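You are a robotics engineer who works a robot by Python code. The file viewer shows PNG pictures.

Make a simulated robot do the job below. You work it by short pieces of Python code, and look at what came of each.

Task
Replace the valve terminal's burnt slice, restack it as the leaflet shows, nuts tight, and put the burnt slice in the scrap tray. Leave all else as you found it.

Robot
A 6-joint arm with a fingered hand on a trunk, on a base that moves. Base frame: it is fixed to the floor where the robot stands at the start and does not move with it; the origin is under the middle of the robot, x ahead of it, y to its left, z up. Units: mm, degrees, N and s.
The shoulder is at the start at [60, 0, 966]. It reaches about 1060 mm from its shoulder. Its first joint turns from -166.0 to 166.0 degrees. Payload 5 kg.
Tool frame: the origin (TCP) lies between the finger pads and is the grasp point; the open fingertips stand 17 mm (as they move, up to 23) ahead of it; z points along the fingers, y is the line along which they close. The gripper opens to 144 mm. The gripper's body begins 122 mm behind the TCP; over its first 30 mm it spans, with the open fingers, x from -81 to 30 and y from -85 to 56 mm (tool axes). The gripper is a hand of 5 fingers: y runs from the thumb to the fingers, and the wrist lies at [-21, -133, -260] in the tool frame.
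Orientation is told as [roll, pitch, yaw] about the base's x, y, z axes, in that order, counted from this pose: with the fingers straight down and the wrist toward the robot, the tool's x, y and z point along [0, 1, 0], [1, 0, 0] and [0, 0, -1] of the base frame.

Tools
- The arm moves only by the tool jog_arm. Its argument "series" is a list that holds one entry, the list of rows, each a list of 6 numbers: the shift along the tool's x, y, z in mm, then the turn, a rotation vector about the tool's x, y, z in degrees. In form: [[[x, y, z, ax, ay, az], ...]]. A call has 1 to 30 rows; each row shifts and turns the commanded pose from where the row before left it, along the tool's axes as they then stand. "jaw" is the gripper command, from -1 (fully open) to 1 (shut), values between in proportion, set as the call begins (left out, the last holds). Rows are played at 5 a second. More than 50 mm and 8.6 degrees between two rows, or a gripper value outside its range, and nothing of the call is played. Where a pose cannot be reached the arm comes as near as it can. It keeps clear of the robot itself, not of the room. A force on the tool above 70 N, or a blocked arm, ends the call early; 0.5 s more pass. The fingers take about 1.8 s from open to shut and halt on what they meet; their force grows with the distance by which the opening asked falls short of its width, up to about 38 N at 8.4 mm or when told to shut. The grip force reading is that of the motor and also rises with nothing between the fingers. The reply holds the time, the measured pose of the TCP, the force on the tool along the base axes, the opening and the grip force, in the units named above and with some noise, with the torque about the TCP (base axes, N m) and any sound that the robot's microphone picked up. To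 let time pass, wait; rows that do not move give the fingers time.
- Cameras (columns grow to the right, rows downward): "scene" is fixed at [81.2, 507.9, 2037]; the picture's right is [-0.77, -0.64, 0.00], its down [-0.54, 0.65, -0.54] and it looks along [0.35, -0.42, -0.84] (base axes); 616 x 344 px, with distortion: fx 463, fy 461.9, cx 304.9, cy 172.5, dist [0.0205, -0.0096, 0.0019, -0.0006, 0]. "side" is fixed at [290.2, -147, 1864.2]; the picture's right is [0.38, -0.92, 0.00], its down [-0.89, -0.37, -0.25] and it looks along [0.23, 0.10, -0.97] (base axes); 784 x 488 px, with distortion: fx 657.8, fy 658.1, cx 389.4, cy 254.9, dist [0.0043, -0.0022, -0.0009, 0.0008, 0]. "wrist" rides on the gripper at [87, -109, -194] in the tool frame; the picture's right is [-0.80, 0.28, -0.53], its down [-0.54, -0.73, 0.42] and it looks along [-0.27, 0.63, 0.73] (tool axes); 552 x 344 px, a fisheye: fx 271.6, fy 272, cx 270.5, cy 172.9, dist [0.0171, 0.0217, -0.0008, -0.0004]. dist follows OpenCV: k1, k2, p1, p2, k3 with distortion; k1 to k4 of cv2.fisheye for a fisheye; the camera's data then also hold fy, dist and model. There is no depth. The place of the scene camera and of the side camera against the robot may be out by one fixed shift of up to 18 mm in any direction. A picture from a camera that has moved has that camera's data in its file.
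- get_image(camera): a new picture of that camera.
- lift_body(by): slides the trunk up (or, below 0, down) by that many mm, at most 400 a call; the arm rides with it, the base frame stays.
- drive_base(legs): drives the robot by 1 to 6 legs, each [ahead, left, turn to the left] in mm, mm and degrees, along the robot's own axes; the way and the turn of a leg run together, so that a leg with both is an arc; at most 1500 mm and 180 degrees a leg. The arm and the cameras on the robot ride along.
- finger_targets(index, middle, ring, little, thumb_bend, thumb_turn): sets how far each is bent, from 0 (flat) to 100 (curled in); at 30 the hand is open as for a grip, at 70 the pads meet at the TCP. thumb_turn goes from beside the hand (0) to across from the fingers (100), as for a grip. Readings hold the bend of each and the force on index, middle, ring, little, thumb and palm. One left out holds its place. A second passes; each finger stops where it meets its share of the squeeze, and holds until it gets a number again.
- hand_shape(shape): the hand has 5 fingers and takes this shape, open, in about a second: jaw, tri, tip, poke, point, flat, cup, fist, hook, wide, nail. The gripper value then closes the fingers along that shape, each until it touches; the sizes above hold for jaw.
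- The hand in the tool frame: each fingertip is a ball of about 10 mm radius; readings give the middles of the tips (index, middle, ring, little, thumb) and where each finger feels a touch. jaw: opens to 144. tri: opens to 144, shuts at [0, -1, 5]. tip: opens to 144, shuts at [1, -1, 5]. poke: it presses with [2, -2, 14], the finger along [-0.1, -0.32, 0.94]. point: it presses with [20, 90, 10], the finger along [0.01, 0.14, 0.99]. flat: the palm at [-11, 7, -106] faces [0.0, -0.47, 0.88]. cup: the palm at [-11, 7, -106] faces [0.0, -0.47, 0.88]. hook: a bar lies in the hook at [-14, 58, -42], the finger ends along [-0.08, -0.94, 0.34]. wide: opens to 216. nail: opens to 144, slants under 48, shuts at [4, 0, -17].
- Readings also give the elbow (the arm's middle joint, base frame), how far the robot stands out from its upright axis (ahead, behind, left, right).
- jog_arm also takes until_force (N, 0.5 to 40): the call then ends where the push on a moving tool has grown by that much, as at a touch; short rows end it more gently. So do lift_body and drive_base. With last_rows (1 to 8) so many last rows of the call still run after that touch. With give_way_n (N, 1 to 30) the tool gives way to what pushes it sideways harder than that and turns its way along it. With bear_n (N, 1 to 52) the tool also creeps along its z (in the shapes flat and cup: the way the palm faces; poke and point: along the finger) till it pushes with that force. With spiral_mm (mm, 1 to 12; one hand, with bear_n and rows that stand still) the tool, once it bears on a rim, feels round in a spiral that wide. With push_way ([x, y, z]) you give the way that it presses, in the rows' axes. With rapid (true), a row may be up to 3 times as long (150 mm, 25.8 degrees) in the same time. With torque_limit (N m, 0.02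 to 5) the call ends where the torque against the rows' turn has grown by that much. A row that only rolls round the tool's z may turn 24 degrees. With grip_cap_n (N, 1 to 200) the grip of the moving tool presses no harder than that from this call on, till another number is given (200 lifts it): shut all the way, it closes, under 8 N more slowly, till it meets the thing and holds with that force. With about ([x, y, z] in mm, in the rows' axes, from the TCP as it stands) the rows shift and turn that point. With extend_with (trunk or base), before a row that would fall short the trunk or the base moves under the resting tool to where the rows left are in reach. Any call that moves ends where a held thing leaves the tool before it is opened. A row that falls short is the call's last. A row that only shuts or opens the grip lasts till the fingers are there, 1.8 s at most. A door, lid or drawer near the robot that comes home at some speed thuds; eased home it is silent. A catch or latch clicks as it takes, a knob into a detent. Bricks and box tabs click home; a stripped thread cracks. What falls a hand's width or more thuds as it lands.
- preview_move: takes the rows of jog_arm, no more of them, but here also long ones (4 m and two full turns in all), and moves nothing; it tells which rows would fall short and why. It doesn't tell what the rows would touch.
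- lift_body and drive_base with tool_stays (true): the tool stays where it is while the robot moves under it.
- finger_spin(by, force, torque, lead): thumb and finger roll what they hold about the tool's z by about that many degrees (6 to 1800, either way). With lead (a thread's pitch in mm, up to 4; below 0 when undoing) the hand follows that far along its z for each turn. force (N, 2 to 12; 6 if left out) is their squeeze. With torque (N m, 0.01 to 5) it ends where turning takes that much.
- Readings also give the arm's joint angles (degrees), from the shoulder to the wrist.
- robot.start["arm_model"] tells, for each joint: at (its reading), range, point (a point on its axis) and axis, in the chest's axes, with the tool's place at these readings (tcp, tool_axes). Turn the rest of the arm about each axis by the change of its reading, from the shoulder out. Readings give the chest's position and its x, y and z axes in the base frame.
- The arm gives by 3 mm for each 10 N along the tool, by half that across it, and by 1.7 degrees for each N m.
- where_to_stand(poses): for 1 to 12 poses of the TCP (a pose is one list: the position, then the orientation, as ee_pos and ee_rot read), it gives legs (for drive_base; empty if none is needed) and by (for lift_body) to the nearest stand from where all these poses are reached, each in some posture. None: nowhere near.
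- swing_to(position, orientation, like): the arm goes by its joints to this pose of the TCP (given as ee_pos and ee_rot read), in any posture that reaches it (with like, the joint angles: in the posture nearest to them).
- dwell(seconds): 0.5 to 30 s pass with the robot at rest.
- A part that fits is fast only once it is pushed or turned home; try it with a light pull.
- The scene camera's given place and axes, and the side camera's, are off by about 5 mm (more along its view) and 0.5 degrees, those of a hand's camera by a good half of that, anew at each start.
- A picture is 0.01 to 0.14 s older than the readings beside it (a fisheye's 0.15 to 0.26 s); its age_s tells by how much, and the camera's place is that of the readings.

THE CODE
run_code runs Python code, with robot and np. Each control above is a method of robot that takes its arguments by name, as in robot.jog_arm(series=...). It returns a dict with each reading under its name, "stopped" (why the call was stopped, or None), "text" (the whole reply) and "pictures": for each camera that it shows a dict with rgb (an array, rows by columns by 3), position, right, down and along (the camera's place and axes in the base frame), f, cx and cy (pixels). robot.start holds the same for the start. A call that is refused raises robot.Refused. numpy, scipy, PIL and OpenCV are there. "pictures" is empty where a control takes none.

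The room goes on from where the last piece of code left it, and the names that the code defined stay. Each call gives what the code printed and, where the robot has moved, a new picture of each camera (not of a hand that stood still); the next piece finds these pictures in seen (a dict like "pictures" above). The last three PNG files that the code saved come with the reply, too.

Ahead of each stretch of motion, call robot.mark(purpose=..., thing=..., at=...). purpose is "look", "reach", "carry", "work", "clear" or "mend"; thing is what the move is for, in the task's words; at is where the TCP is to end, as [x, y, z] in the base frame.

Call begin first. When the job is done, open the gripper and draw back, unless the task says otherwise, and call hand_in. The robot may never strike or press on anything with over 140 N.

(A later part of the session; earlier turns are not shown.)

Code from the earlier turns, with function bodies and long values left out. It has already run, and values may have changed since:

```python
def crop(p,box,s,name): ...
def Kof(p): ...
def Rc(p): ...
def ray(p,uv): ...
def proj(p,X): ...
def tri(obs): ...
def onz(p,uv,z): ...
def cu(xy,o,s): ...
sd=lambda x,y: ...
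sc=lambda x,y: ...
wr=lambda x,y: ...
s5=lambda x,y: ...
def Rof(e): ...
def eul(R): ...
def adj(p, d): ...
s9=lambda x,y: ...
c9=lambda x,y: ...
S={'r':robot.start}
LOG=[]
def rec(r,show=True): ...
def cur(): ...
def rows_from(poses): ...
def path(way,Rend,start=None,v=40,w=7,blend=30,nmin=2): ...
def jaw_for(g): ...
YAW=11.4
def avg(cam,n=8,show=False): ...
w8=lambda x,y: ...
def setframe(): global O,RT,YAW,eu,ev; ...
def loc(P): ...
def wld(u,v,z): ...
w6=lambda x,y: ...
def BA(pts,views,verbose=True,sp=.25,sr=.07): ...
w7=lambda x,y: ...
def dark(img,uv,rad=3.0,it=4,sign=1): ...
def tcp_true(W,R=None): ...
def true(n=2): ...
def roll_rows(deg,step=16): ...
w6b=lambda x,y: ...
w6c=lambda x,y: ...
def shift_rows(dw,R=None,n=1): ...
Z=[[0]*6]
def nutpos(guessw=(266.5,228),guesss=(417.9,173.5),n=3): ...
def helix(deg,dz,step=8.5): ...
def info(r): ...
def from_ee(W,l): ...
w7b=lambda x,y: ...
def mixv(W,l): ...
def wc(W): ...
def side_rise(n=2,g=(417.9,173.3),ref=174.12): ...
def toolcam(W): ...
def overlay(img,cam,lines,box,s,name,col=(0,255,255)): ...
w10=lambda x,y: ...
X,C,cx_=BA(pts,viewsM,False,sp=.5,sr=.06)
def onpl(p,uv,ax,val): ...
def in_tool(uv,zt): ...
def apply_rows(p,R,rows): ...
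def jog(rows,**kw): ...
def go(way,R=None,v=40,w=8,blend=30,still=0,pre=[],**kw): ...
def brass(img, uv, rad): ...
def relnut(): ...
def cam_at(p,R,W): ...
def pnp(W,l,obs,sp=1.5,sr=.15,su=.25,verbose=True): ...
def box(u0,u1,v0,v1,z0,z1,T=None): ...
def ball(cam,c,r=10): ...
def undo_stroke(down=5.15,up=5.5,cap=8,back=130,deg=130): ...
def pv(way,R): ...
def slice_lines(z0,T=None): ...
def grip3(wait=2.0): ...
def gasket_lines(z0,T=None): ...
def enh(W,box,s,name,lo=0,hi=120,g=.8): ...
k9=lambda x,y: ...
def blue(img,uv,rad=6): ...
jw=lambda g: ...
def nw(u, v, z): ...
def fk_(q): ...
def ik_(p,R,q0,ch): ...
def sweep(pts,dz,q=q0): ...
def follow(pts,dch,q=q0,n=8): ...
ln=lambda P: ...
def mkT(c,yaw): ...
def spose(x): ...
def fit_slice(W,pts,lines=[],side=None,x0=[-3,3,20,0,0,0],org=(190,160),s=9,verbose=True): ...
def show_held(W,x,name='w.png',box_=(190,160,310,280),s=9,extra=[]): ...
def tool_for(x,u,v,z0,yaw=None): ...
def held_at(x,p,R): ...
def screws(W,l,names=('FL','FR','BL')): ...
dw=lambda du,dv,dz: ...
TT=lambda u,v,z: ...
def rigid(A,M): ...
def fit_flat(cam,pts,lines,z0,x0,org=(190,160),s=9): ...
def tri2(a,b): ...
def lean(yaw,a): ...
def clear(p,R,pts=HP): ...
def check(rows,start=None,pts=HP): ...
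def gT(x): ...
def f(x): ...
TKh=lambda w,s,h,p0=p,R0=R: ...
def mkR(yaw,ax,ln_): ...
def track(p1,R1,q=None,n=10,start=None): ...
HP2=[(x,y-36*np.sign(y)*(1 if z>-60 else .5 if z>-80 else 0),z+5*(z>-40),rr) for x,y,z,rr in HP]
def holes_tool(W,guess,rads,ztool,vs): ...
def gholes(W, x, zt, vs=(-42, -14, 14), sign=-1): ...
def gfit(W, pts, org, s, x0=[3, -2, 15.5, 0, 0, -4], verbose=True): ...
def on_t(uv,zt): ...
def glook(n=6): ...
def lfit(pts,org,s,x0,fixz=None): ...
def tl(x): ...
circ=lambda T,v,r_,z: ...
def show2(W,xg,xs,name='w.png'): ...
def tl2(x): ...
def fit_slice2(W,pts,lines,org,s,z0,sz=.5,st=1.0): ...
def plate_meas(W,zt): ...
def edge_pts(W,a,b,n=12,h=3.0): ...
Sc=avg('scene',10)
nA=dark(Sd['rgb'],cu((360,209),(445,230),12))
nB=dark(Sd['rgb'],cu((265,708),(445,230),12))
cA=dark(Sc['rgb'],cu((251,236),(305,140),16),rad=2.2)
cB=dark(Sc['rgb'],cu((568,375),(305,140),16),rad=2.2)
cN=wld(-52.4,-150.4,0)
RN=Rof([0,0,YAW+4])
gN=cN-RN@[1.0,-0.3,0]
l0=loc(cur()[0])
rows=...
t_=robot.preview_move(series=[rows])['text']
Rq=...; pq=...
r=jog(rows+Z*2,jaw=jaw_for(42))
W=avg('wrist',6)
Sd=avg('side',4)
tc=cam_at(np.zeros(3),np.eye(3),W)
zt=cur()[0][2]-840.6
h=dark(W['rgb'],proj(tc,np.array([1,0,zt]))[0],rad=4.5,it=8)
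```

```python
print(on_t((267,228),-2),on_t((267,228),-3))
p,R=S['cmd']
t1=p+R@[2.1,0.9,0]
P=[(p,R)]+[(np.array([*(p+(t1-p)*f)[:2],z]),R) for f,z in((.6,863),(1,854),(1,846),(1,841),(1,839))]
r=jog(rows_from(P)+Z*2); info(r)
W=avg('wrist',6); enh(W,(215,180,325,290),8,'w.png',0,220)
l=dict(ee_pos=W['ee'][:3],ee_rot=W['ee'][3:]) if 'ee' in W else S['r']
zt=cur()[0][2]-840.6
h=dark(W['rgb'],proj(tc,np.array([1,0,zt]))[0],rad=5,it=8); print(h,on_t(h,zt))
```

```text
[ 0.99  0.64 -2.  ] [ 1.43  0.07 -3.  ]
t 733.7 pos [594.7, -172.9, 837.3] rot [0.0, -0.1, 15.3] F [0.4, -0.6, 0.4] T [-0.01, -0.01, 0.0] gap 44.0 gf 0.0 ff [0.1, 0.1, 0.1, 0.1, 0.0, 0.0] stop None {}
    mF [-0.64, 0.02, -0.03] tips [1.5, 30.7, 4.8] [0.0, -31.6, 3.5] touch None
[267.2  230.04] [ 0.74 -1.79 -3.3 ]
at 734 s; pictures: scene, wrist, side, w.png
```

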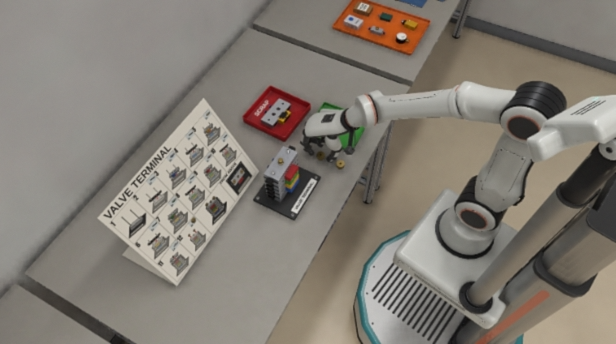

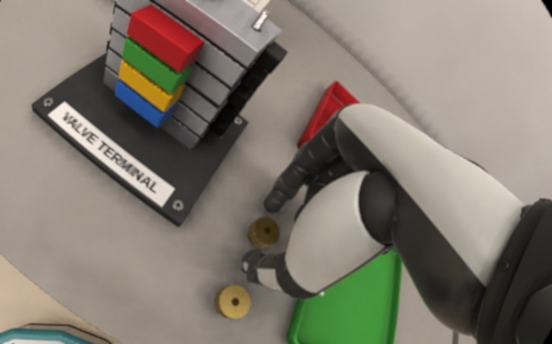

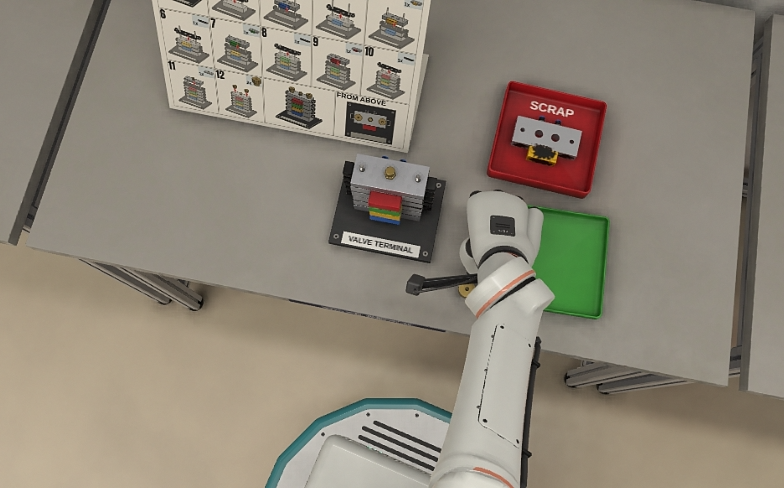

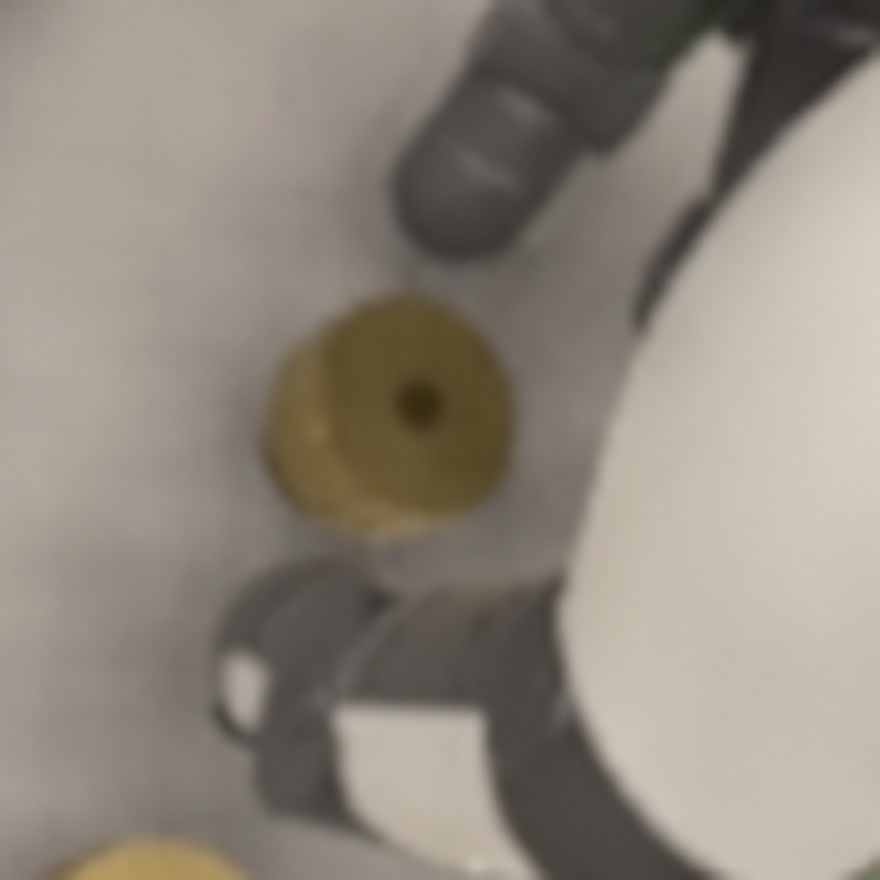

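```python
r=jog([[-0.1,-0.8,-0.3,0,0,0]]+Z*4,jaw=1,grip_cap_n=8); info(r)
W0=avg('wrist',4); zg=cur()[0][2]
h0=dark(W0['rgb'],(267,229),rad=5,it=8); print(h0)
if r['touch'] and r['touch'][0] and r['touch'][4]:
    robot.mark(purpose='carry',thing='nut',at=[float(x) for x in wld(0,-42,975)])
    r=jog([[0,0,-2,0,0,0],[0,0,-5,0,0,0],[0,0,-7,0,0,0]]+Z*2); info(r)
W=avg('wrist',6); h=dark(W['rgb'],(267,229),rad=5,it=8); print(h)
enh(W0,(235,200,295,260),12,'w0.png',0,200); enh(W,(235,200,295,260),12,'w.png',0,200)
```

```text
t 736.0 pos [592.8, -172.8, 839.1] rot [0.0, -0.1, 15.3] F [-0.5, 0.0, 0.2] T [0.02, 0.0, 0.0] gap 20.4 gf 8.4 ff [7.6, 0.1, 0.0, 0.1, 7.7, 0.1] stop None {}
    mF [0.03, 0.08, 0.15] tips [0.8, 18.1, 5.6] [0.3, -22.4, 4.3] touch [[1.7, 9.6, 6.2], None, None, None, [0.2, -14.1, 4.2]]
[268.31 229.67]
t 737.2 pos [592.2, -174.0, 851.7] rot [0.0, -0.1, 15.3] F [0.7, 0.4, -1.1] T [0.0, 0.01, 0.02] gap 20.4 gf 7.8 ff [7.6, 0.0, 0.0, 0.0, 7.6, 0.0] stop None {}
    mF [0.01, -0.27, -0.71] tips [0.8, 18.1, 5.6] [0.3, -22.4, 4.3] touch [[0.6, 10.0, 5.7], None, None, None, [0.3, -14.0, 4.5]]
[268.29 229.63]
at 737 s; pictures: scene, wrist, side, w0.png, w.png
```

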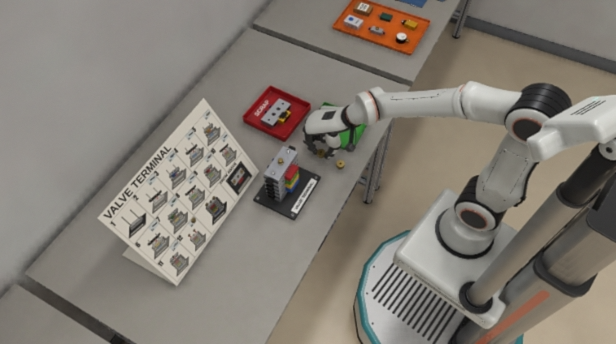

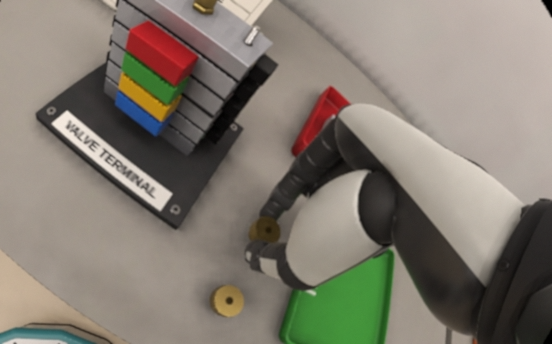

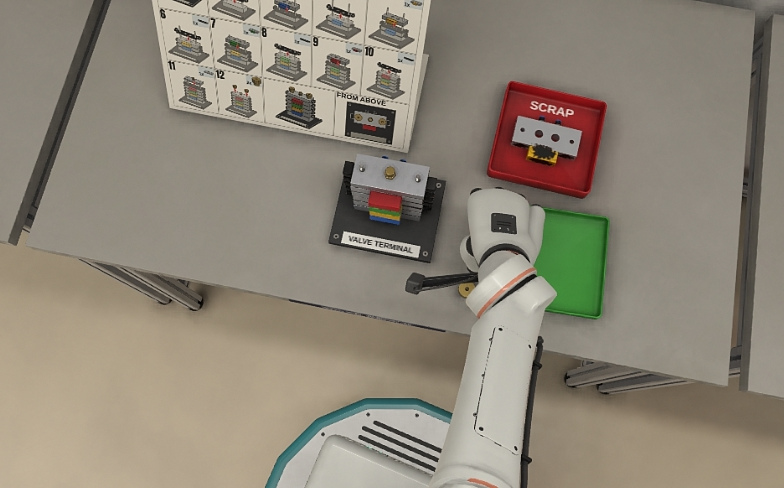

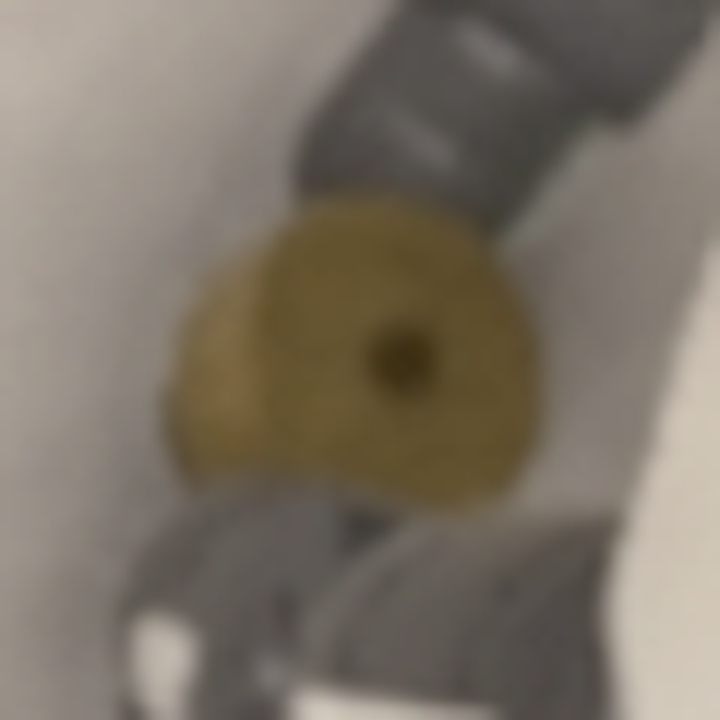

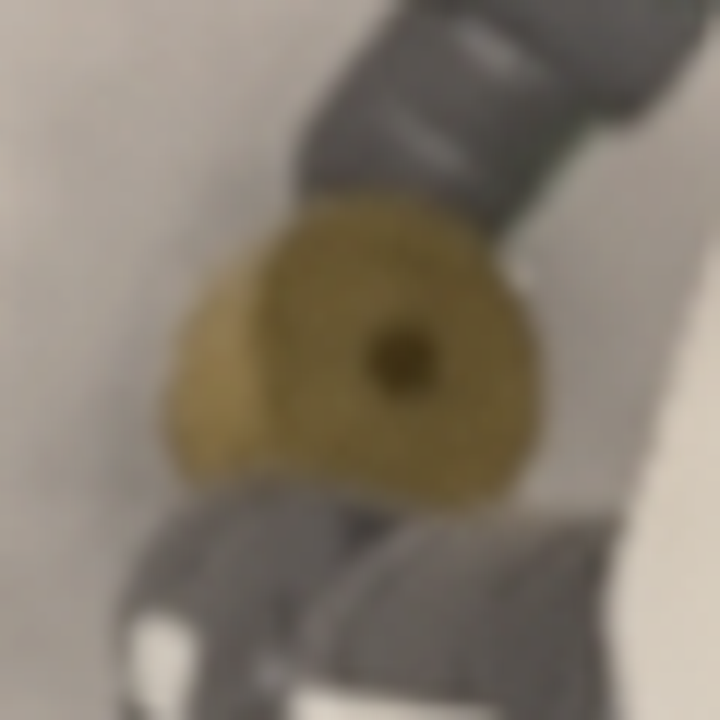

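```python
nc=on_t(h,-3.8); print(nc)
R77=Rof([0,0,77]); tg=wld(0,-42,990.5)-R77@[nc[0],nc[1],0]
S['cmd']=cur(); l0=loc(cur()[0])
rows=path([wld(l0[0]+3,l0[1]-3,940),wld(-25,-115,1003),tg+[0,0,4],tg],R77,start=S['cmd'],v=24,w=6,blend=[55,45,10])
print(len(rows)); check(rows,pts=HP2)
t_=robot.preview_move(series=[rows+helix(130,0)+[[0,0,18,0,0,0]]])['text'] if len(rows)<12 else robot.preview_move(series=[rows+[[0,0,18,0,0,0],[0,0,0,0,0,65],[0,0,0,0,0,65]]])['text']; print(t_[:60])
pq,Rq=S['cmd']
for row in rows:
    pq,Rq=apply_rows(pq,Rq,[row]); print(np.round(loc(pq)),round(eul(Rq)[2]),end=' ')
if t_.startswith('every'):
    r=jog(rows+Z*3); info(r)
    W=avg('wrist',8); enh(W,(215,180,325,290),8,'w.png',0,220); crop(W,(0,0,552,344),2,'w2.png')
    Sd=avg('side',8); crop(Sd,(380,140,460,210),12,'s.png')
```

```text
[ 0.1  -1.15 -3.8 ]
14
{'leaflet': (100.2, (-61, np.int64(51), -27), 13), 'rods': (16.3, (9, np.int64(54), 5), 9), 'stack': (40.5, (10, np.int64(62), -15), 3), 'fit': (82.5, (-16, np.int64(54), 7), 13), 'table': (19.7, (-16, np.int64(54), 7), 0)}
every row is in reach
fingertips at the last pose, as now be
[ -52. -151.  858.] 17 [ -52. -151.  871.] 20 [ -51. -152.  891.] 26 [ -50. -151.  911.] 31 [ -48. -149.  930.] 36 [ -44. -144.  949.] 41 [ -39. -137.  967.] 46 [ -33. -126.  982.] 51 [ -26. -112.  993.] 56 [-18. -95. 999.] 62 [-12. -76. 999.] 67 [ -5. -57. 996.] 72 [ -1. -45. 994.] 75 [  1. -41. 990.] 77 t 741.1 pos [624.4, -55.2, 991.2] rot [0.1, 0.3, 76.7] F [0.6, -0.3, -0.5] T [0.05, 0.01, 0.01] gap 20.4 gf 7.7 ff [7.5, 0.1, 0.1, 0.1, 7.6, 0.0] stop None {}
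    mF [0.0, 0.26, -0.63] tips [0.8, 18.1, 5.6] [0.3, -22.4, 4.3] touch [[1.6, 9.9, 6.7], None, None, None, [0.0, -14.5, 4.0]]
at 741 s; pictures: scene, wrist, side, w.png, w2.png, s.png
```

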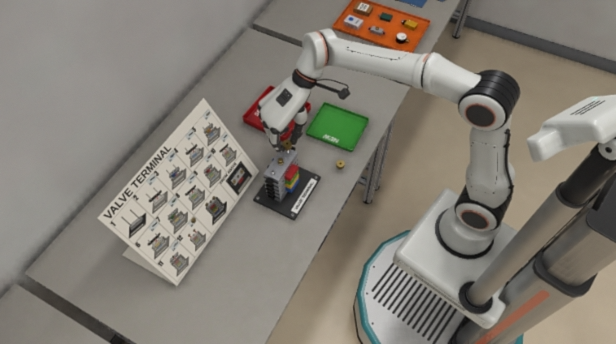

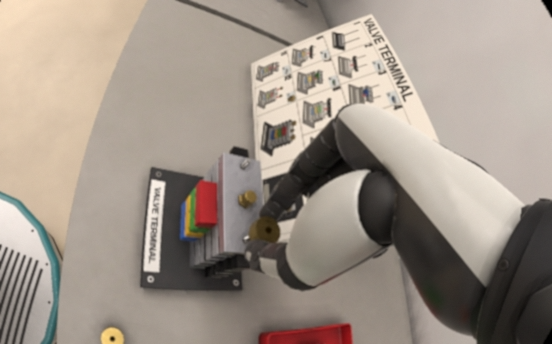

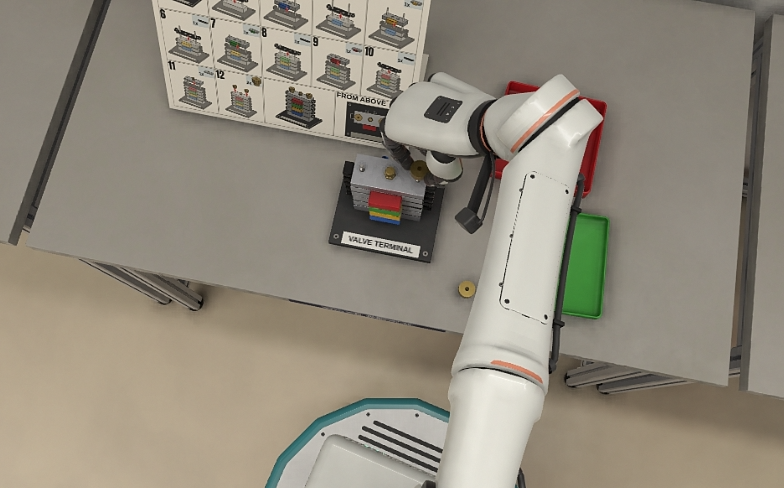

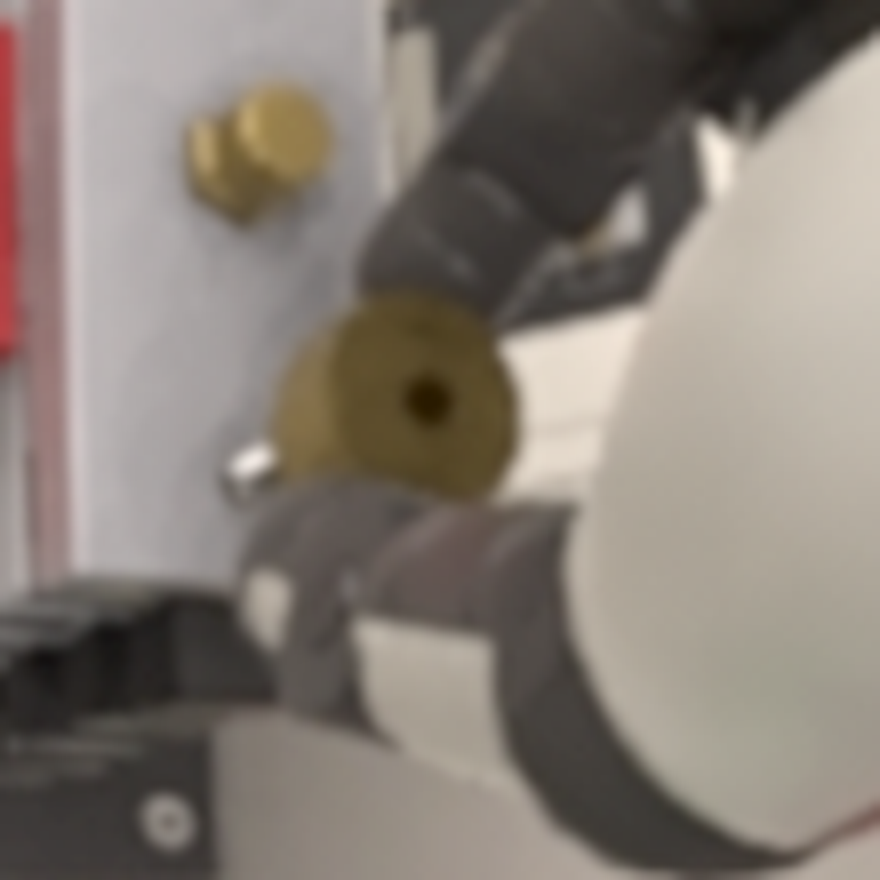

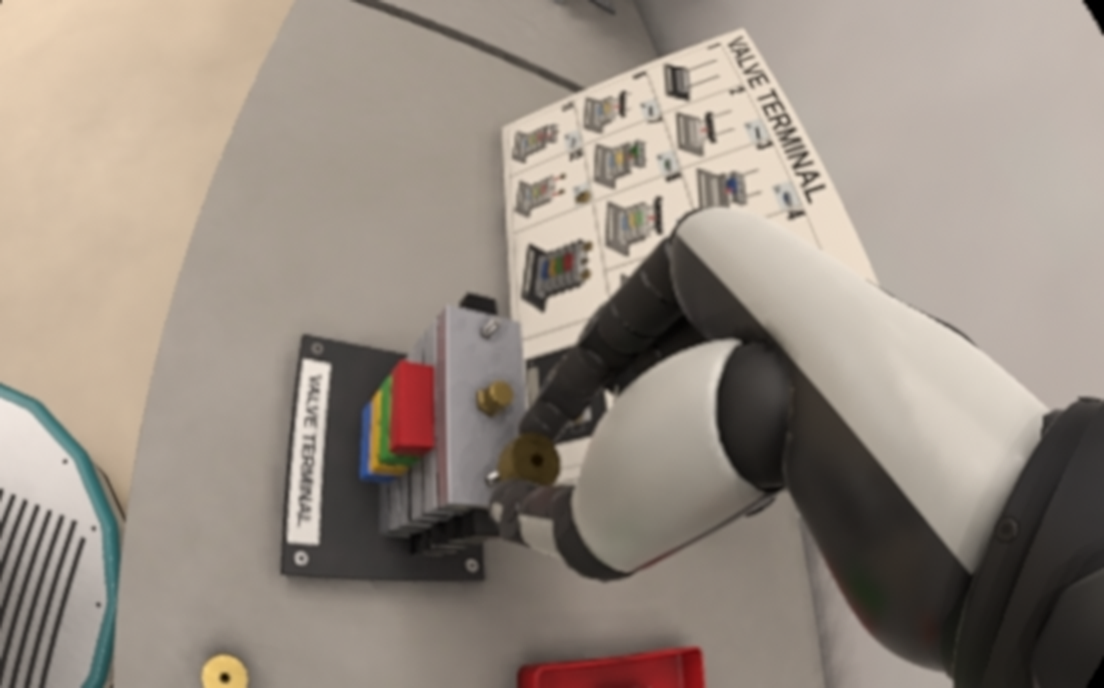

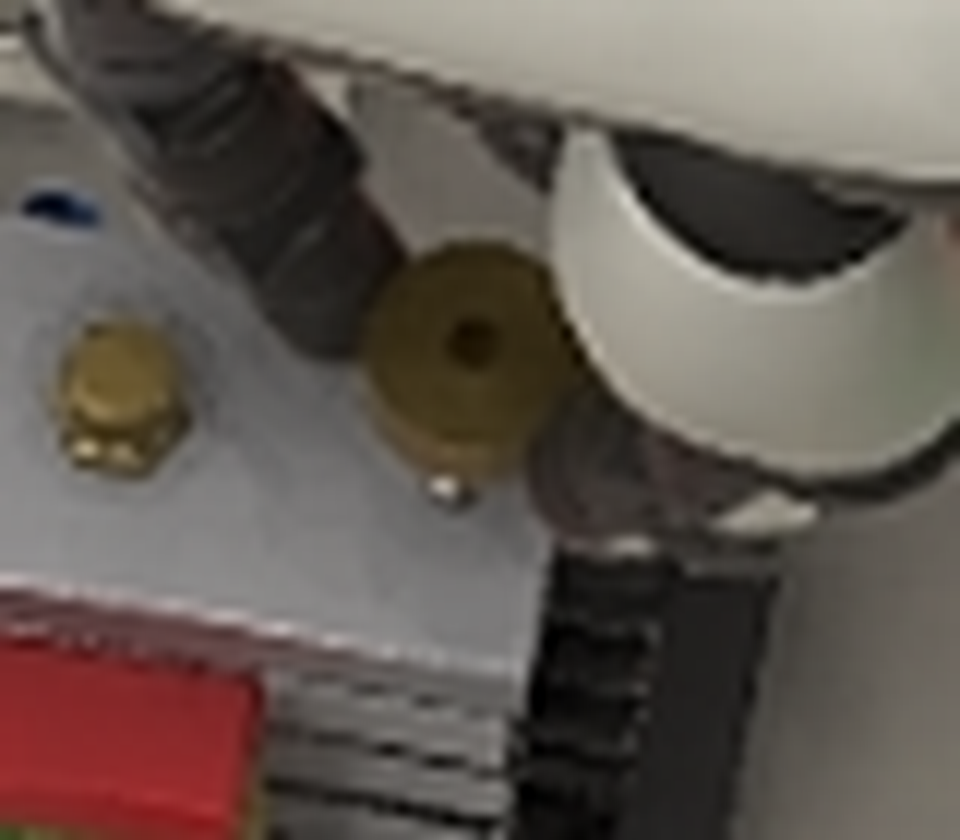

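```python
rodR=onz(C['side'],(417.81,174.12),973.8); rodL=onz(C['side'],(360.87,163.35),973.8); print(loc(rodR),loc(rodL))
def nut_where(W,Sd,rod,names=('FL','FR','BR')):
    l=dict(ee_pos=W['ee'][:3],ee_rot=W['ee'][3:]) if 'ee' in W else S['r']
    ob=screws(W,l,names); pp,RR=pnp(W,l,ob); c=cam_at(pp,RR,W)
    h=dark(W['rgb'],(268,229.5),rad=5,it=8); top=pp+RR@on_t(h,-3)
    s_=dark(Sd['rgb'],proj(C['side'],top)[0],rad=3,it=6)
    Xn,e=tri([(c,h),(C['side'],s_)]); print('h',h,'side',s_,'tri',loc(Xn),e,'in tool',RR.T@(Xn-pp),'tcp',loc(pp))
    print('wrist only',loc(top)-loc(rod),' side only',loc(onz(C['side'],s_,top[2]))-loc(rod),' tri',loc(Xn)-loc(rod))
    return Xn,pp,RR
Xn,pp,RR=nut_where(W,Sd,rodR)
```

```text
[ -0.04 -41.96 973.8 ] [  0.02  41.93 973.8 ]
pnp corr [-0.05 -1.23 -0.26 -0.03  0.01  0.02] res [-0.   -0.04  0.04  0.07 -0.06  0.  ]
h [268.15 229.68] side [418.93 167.96] tri [  1.1  -42.54 995.1 ] [[-0.1, -0.1], [0.1, -0.1]] in tool [ 0.49 -1.45 -4.15] tcp [  2.14 -41.44 990.94]
wrist only [ 1.99 -0.27 20.14]  side only [ 1.51 -0.48 20.14]  tri [ 1.15 -0.58 21.3 ]
at 741 s; pictures: none, as the robot has not moved
```

```python
p,R=S['cmd']
d=dw(-1.25,0.55,0)
P=[(p,R),(p+d+[0,0,-2],R)]+[(p+d+[0,0,-z],R) for z in (4.5,6.5,8,9.5,11.5,14,16,17.5,19,20)]
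r=jog(rows_from(P)+Z*2,until_force=3); info(r)
W=avg('wrist',4); Sd=avg('side',4); enh(W,(215,180,325,290),8,'w.png',0,220); crop(Sd,(380,140,460,210),12,'s.png')
Xn,pp,RR=nut_where(W,Sd,rodR)
```

```text
t 743.8 pos [622.3, -55.3, 975.1] rot [0.1, 0.2, 76.7] F [0.1, 0.7, 0.5] T [0.03, 0.03, -0.01] gap 20.3 gf 8.3 ff [8.1, 0.0, 0.0, 0.0, 7.9, 0.1] stop stopped in row 11: the force on the tool changed by as much as was asked; the commanded pose now lies on the row's line, as far along as the tool got {}
    mF None tips [0.8, 18.1, 5.6] [0.3, -22.4, 4.3] touch [[1.0, 11.2, 6.2], None, None, None, [0.4, -12.8, 3.5]]
pnp corr [ 0.39 -1.15 -0.31  0.02  0.05 -0.02] res [ 0.07 -0.15  0.14  0.15 -0.22  0.03]
h [268.2  229.51] side [417.86 173.  ] tri [ -0.07 -41.91 978.36] [[-0.1, -0.1], [0.0, -0.0]] in tool [ 0.2  -0.95 -3.57] tcp [  0.5  -41.14 974.79]
wrist only [0.43 0.18 3.99]  side only [0.13 0.12 3.99]  tri [-0.02  0.05  4.56]
at 744 s; pictures: scene, wrist, side, w.png, s.png
```

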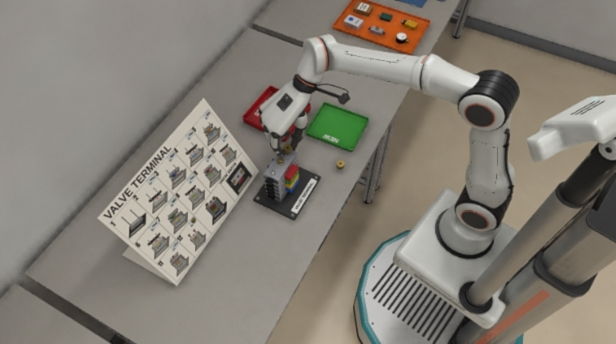

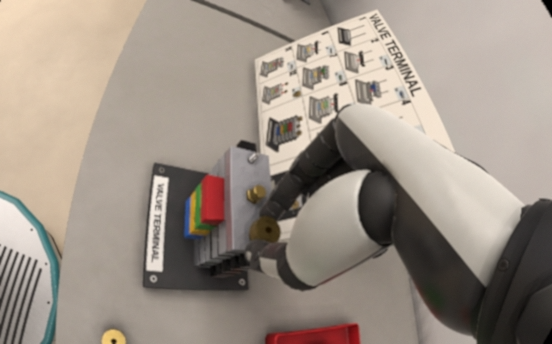

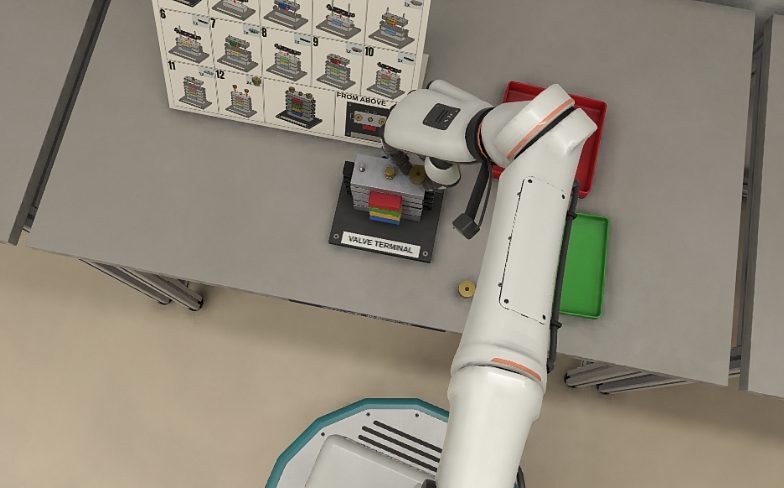

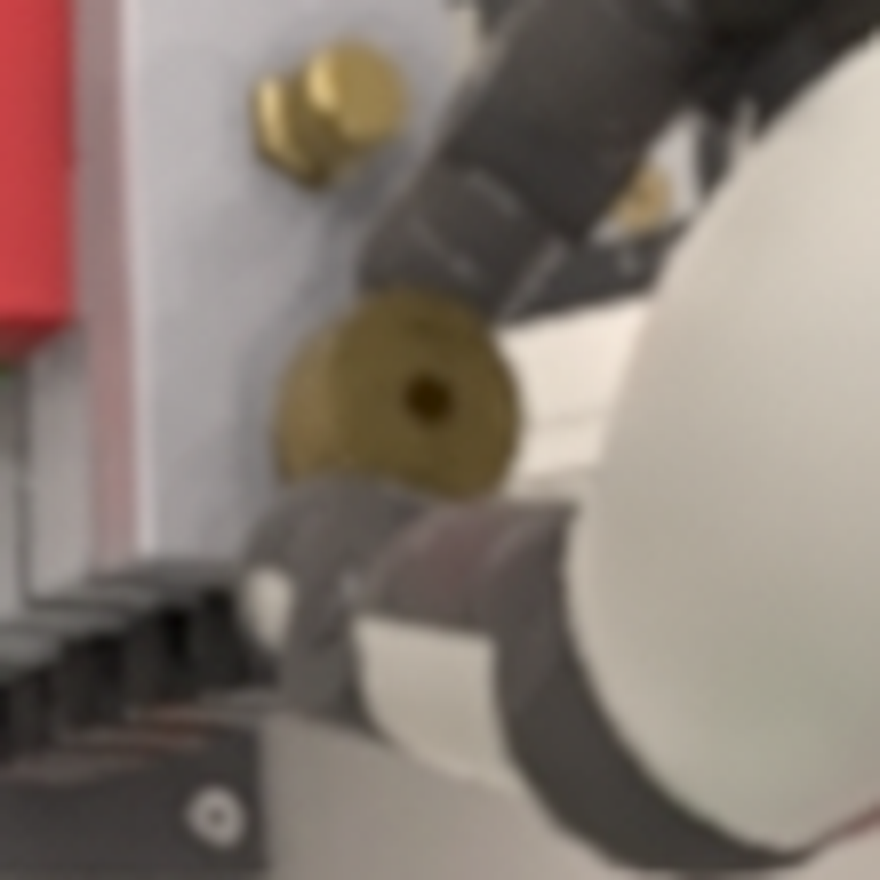

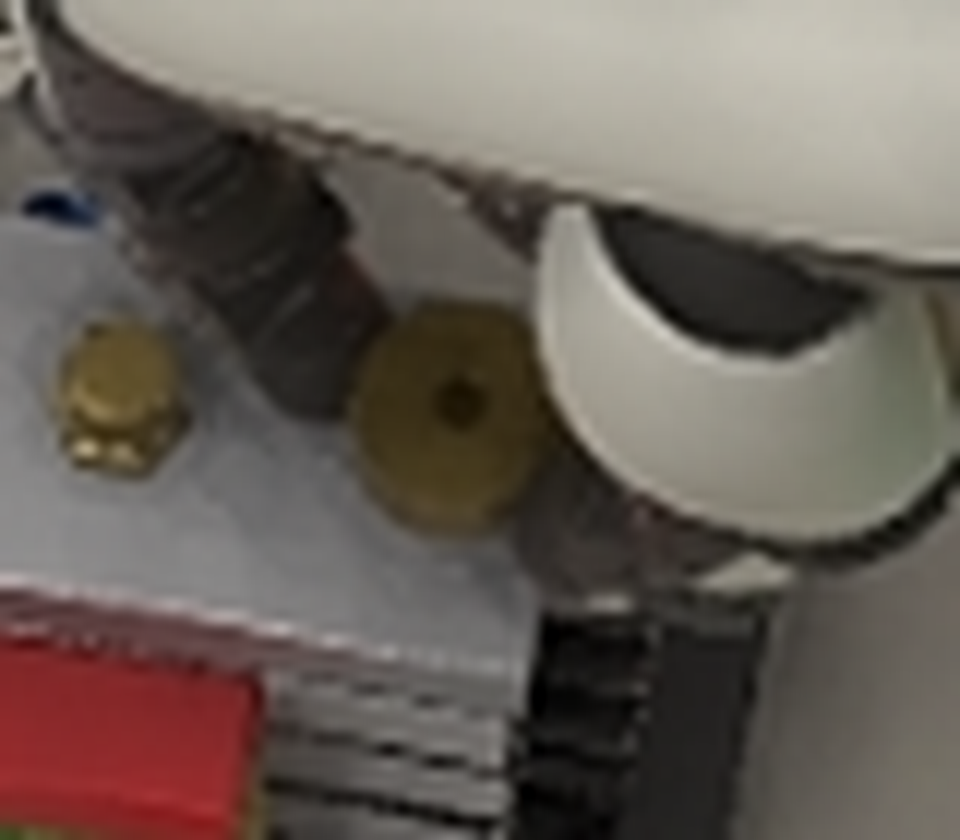

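```python
robot.mark(purpose='work',thing='nut',at=[float(x) for x in cur()[0]])
rows=[[0,0,0.8,0,0,0]]+helix(130,0.45)+Z*2
r=jog(rows,about=[0.2,-1.0,0],torque_limit=0.15); info(r)
W=avg('wrist',4); enh(W,(215,180,325,290),8,'w.png',0,220)
print(dark(W['rgb'],(268,229.5),rad=5,it=8), loc(cur()[0]), r['joint angles'], r["joints allow a turn about the tool's z of"])
```

```text
t 747.9 pos [622.5, -56.3, 974.3] rot [0.0, -0.1, -53.1] F [2.7, 0.2, 2.1] T [0.01, -0.03, -0.01] gap 20.5 gf 7.6 ff [9.1, 0.1, 0.0, 0.1, 7.1, 0.0] stop None {}
    mF [2.91, -0.49, 1.92] tips [1.1, 20.2, 6.8] [0.1, -21.1, 3.3] touch [[1.1, 10.3, 5.5], None, None, None, [0.0, -12.6, 4.3]]
[268.33 228.71] [  0.35 -40.95 974.3 ] [-34.9, 9.6, 0.0, 96.0, -65.2, 91.0, 71.1] [70.0, -190.0]
at 748 s; pictures: scene, wrist, side, w.png
```

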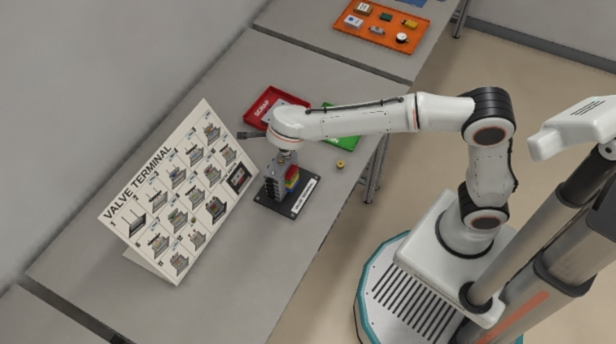

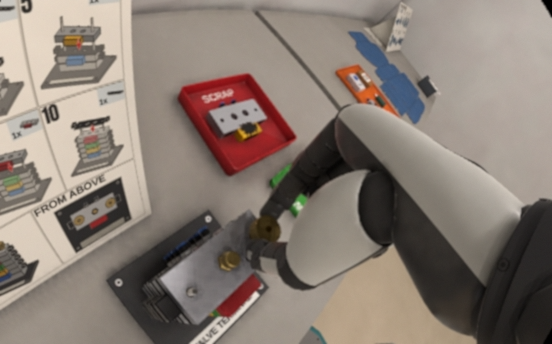

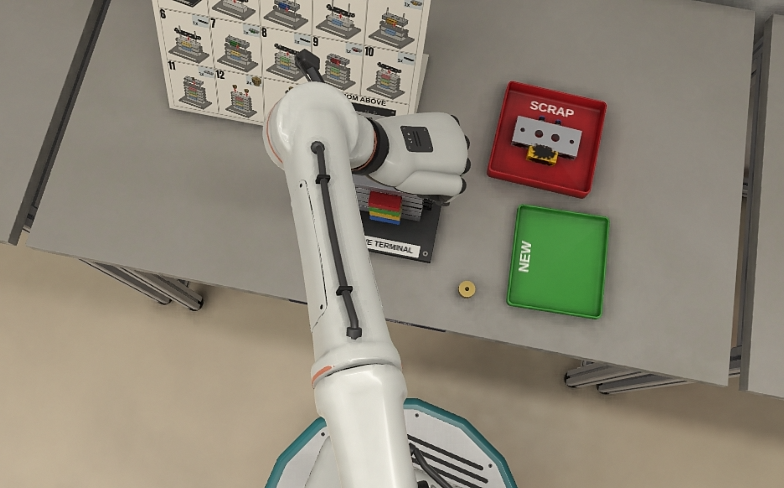

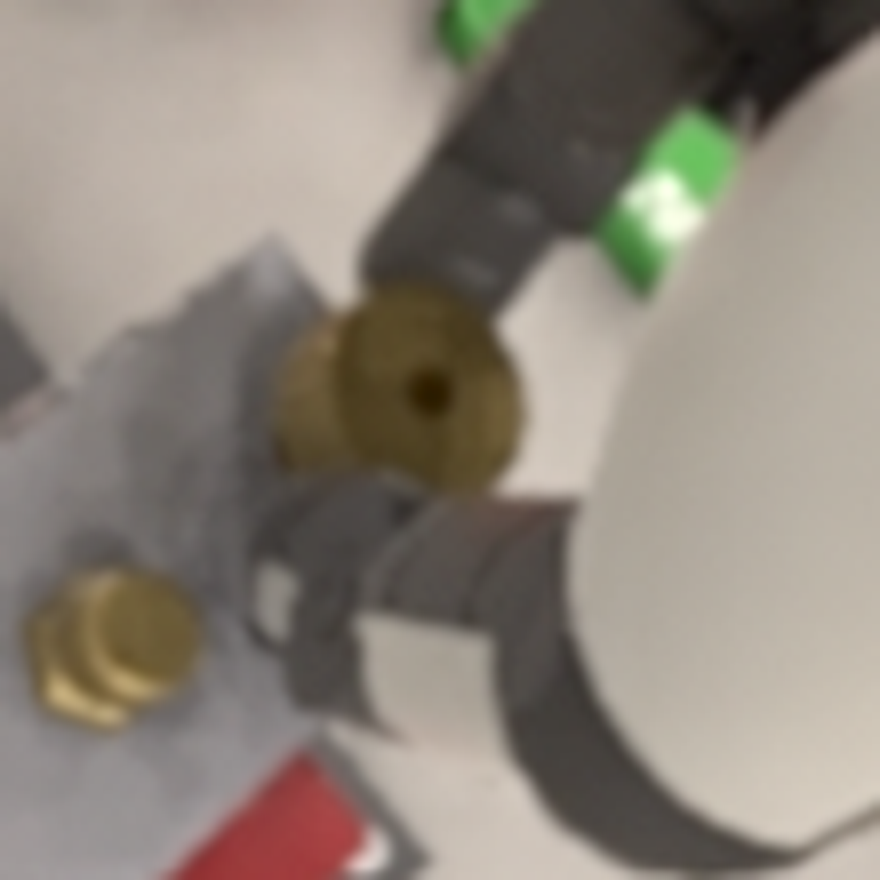

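```python
def back_stroke(pre=[0,0,-0.7],deg=130):
    a=jog(Z+[[*pre,0,0,0]]+roll_rows(-deg,20),jaw=jaw_for(35)); return a
def fwd_stroke(push=0.7,deg=130,tl=0.12,cap=8,step=16):
    r=jog(Z+[[0,0,push,0,0,0]]+roll_rows(deg,step),jaw=1,grip_cap_n=cap,torque_limit=tl); return r
a=back_stroke([0.7,0.2,-0.8])
print(side_rise(6,(417.9,173.1)))
W=avg('wrist',3); enh(W,(215,180,325,290),8,'w.png',0,220)
if not a['stopped'] and np.linalg.norm(a['force'])<5:
    r=fwd_stroke(0.8); info(r)
```

```text
t 751.7 pos [622.8, -57.6, 975.0] rot [0.0, 0.0, 77.1] F [-0.6, 0.6, 1.3] T [0.01, 0.0, -0.04] gap 31.9 gf 0.1 ff [0.1, 0.0, 0.0, 0.0, 0.0, 0.1] stop None {}
(array([417.65, 173.24]), np.float64(3.0960461393508774))
t 755.5 pos [622.6, -57.3, 975.1] rot [-0.1, 0.1, -53.0] F [-2.8, -2.2, 1.0] T [-0.06, 0.05, -0.01] gap 18.2 gf 8.5 ff [7.9, 0.0, 0.0, 0.0, 7.4, 0.0] stop None {}
    mF None tips [1.6, 19.4, 6.1] [0.6, -21.6, 4.0] touch [[0.0, 12.8, 6.1], None, None, None, [1.0, -12.8, 4.2]]
at 756 s; pictures: scene, wrist, side, w.png
```

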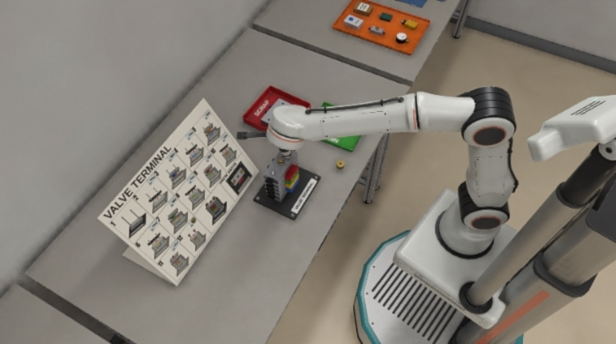

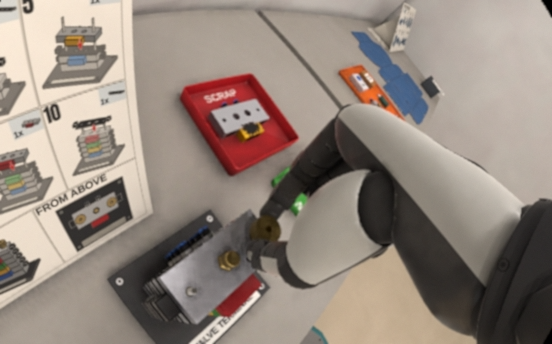

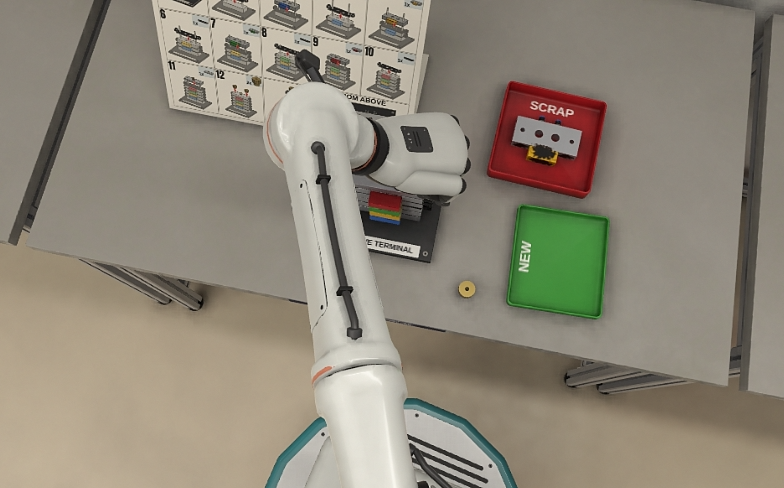

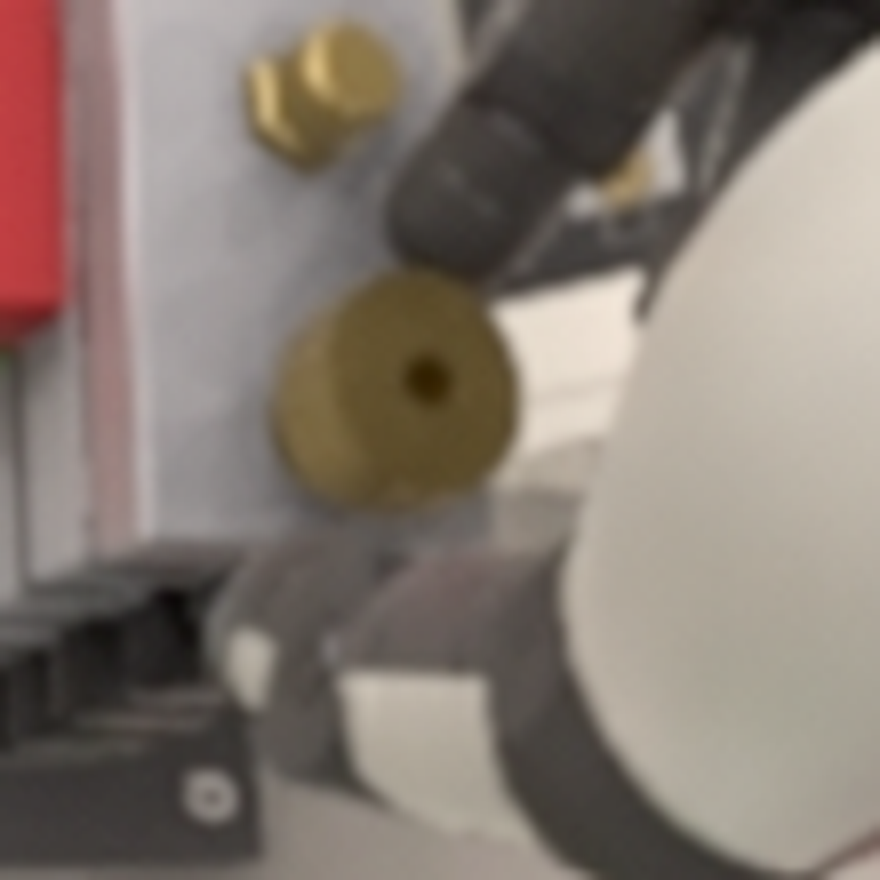

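```python
for i in range(3):
    a=back_stroke([-0.3,0.1,-0.4] if i==0 else [0,0,-0.4])
    print('   rise',side_rise(8,(417.9,173.4)))
    if a['stopped'] or np.linalg.norm(a['force'])>5: break
    r=fwd_stroke(0.7); info(r)
    if r['stopped'] or np.linalg.norm(r['force'])>10: break
```

```text
t 759.4 pos [622.7, -58.5, 974.4] rot [-0.4, 0.0, 77.0] F [-1.1, -0.9, 0.9] T [0.05, -0.04, -0.01] gap 35.6 gf 0.0 ff [0.1, 0.1, 0.0, 0.0, 0.1, 0.0] stop None {}
   rise (array([417.75, 173.41]), np.float64(2.5117707004349468))
t 763.3 pos [620.8, -57.1, 975.6] rot [-0.1, 0.1, -52.9] F [0.6, -0.8, 0.0] T [0.03, -0.03, -0.01] gap 20.0 gf 8.3 ff [7.7, 0.0, 0.0, 0.1, 6.7, 0.1] stop None {}
    mF None tips [0.6, 18.5, 5.6] [0.1, -22.3, 3.4] touch [[-1.0, 12.0, 5.5], None, None, None, [1.2, -12.9, 3.2]]
t 767.1 pos [620.8, -56.8, 975.6] rot [-0.2, 0.1, 77.1] F [0.0, -0.9, 0.4] T [0.02, 0.02, -0.01] gap 36.5 gf 0.1 ff [0.0, 0.0, 0.0, 0.1, 0.0, 0.0] stop None {}
   rise (array([417.8, 173.5]), np.float64(2.200427599893567))
t 771.0 pos [622.7, -57.0, 973.7] rot [0.1, 0.0, -53.0] F [0.4, -0.2, 1.7] T [0.0, 0.0, 0.02] gap 19.9 gf 7.2 ff [7.7, 0.1, 0.0, 0.0, 6.8, 0.0] stop None {}
    mF None tips [0.9, 20.0, 5.2] [0.5, -21.7, 4.4] touch [[-1.2, 11.9, 5.8], None, None, None, [1.8, -12.4, 4.2]]
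t 775.0 pos [623.5, -58.0, 973.2] rot [0.1, 0.1, 76.9] F [-0.5, 0.1, 1.0] T [0.03, -0.02, -0.01] gap 34.8 gf 0.0 ff [0.0, 0.0, 0.0, 0.0, 0.0, 0.1] stop None {}
   rise (array([417.76, 173.57]), np.float64(1.9293089467981692))
t 779.0 pos [623.1, -58.1, 972.9] rot [0.1, 0.0, -53.0] F [-0.1, -2.1, 0.3] T [-0.03, -0.01, 0.0] gap 16.9 gf 8.3 ff [9.4, 0.0, 0.0, 0.1, 7.6, 0.0] stop None {}
    mF None tips [0.8, 19.2, 6.7] [-2.0, -22.3, 3.9] touch [[-1.9, 12.0, 7.1], None, None, None, [2.2, -13.9, 3.9]]
at 779 s; pictures: scene, wrist, side
```

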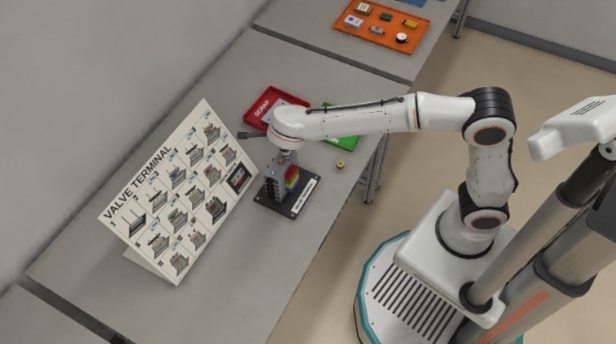

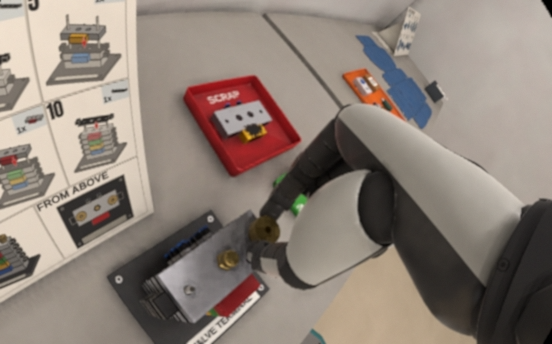

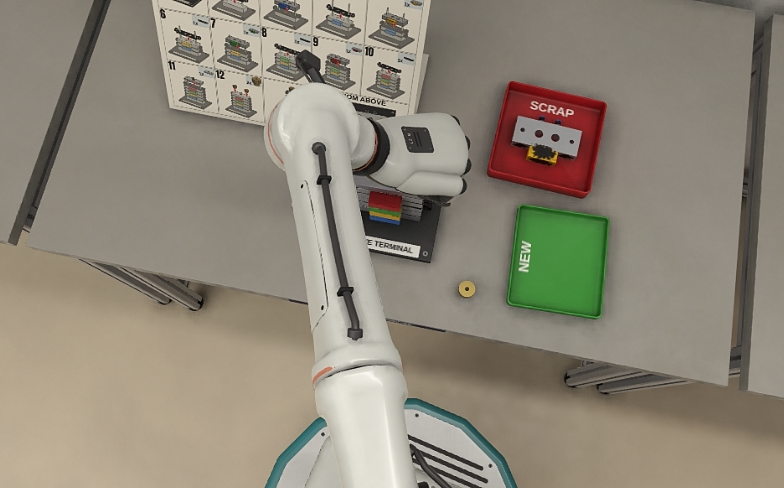

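```python
for i in range(3):
    a=back_stroke([0,0,-0.6])
    print('   rise',side_rise(8,(417.9,173.7)))
    if a['stopped'] or np.linalg.norm(a['force'])>5: break
    r=fwd_stroke(0.7); info(r)
    if r['stopped'] or np.linalg.norm(r['force'])>10: break
```

```text
t 782.9 pos [622.9, -56.9, 974.5] rot [0.0, 0.0, 77.0] F [-0.3, 0.3, 0.9] T [-0.02, -0.01, 0.01] gap 36.9 gf 0.0 ff [0.0, 0.0, 0.0, 0.1, 0.0, 0.1] stop None {}
   rise (array([417.75, 173.61]), np.float64(1.8071645206149756))
t 786.9 pos [622.2, -58.0, 972.8] rot [0.2, 0.0, -52.7] F [1.3, -1.8, -0.3] T [-0.03, -0.04, 0.06] gap 21.0 gf 8.3 ff [8.1, 0.1, 0.1, 0.1, 6.1, 0.0] stop None {}
    mF None tips [0.3, 19.6, 5.9] [-1.8, -22.7, 3.7] touch [[2.5, 11.6, 5.0], None, None, None, [-0.7, -13.8, 4.0]]
t 790.8 pos [623.4, -57.0, 973.9] rot [-0.1, -0.1, 77.0] F [0.1, 0.0, 0.2] T [-0.01, 0.05, 0.0] gap 34.2 gf 0.0 ff [0.0, 0.1, 0.1, 0.1, 0.0, 0.0] stop None {}
   rise (array([417.75, 173.66]), np.float64(1.629619652509062))
t 794.7 pos [621.2, -57.5, 973.0] rot [0.3, -0.1, -52.8] F [0.2, -0.3, 0.6] T [0.03, -0.01, 0.01] gap 20.5 gf 7.5 ff [7.1, 0.1, 0.0, 0.0, 6.5, 0.0] stop None {}
    mF None tips [1.4, 20.1, 6.5] [1.1, -20.8, 4.6] touch [[0.7, 12.2, 6.9], None, None, None, [-1.1, -11.8, 4.0]]
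t 798.7 pos [623.1, -57.9, 973.8] rot [-0.1, 0.2, 77.2] F [-0.4, -0.3, -0.6] T [-0.01, 0.01, -0.02] gap 34.3 gf 0.1 ff [0.1, 0.0, 0.0, 0.0, 0.0, 0.0] stop None {}
   rise (array([417.82, 173.77]), np.float64(1.2538980555568935))
t 802.6 pos [621.6, -57.9, 974.2] rot [0.1, 0.0, -53.0] F [2.0, -2.2, 1.5] T [-0.01, 0.0, 0.01] gap 18.7 gf 8.5 ff [9.1, 0.1, 0.0, 0.0, 6.4, 0.0] stop None {}
    mF None tips [0.7, 18.5, 5.5] [-1.0, -22.4, 4.0] touch [[-0.2, 11.7, 5.9], None, None, None, [-0.4, -13.3, 4.9]]
at 803 s; pictures: scene, wrist, side
```

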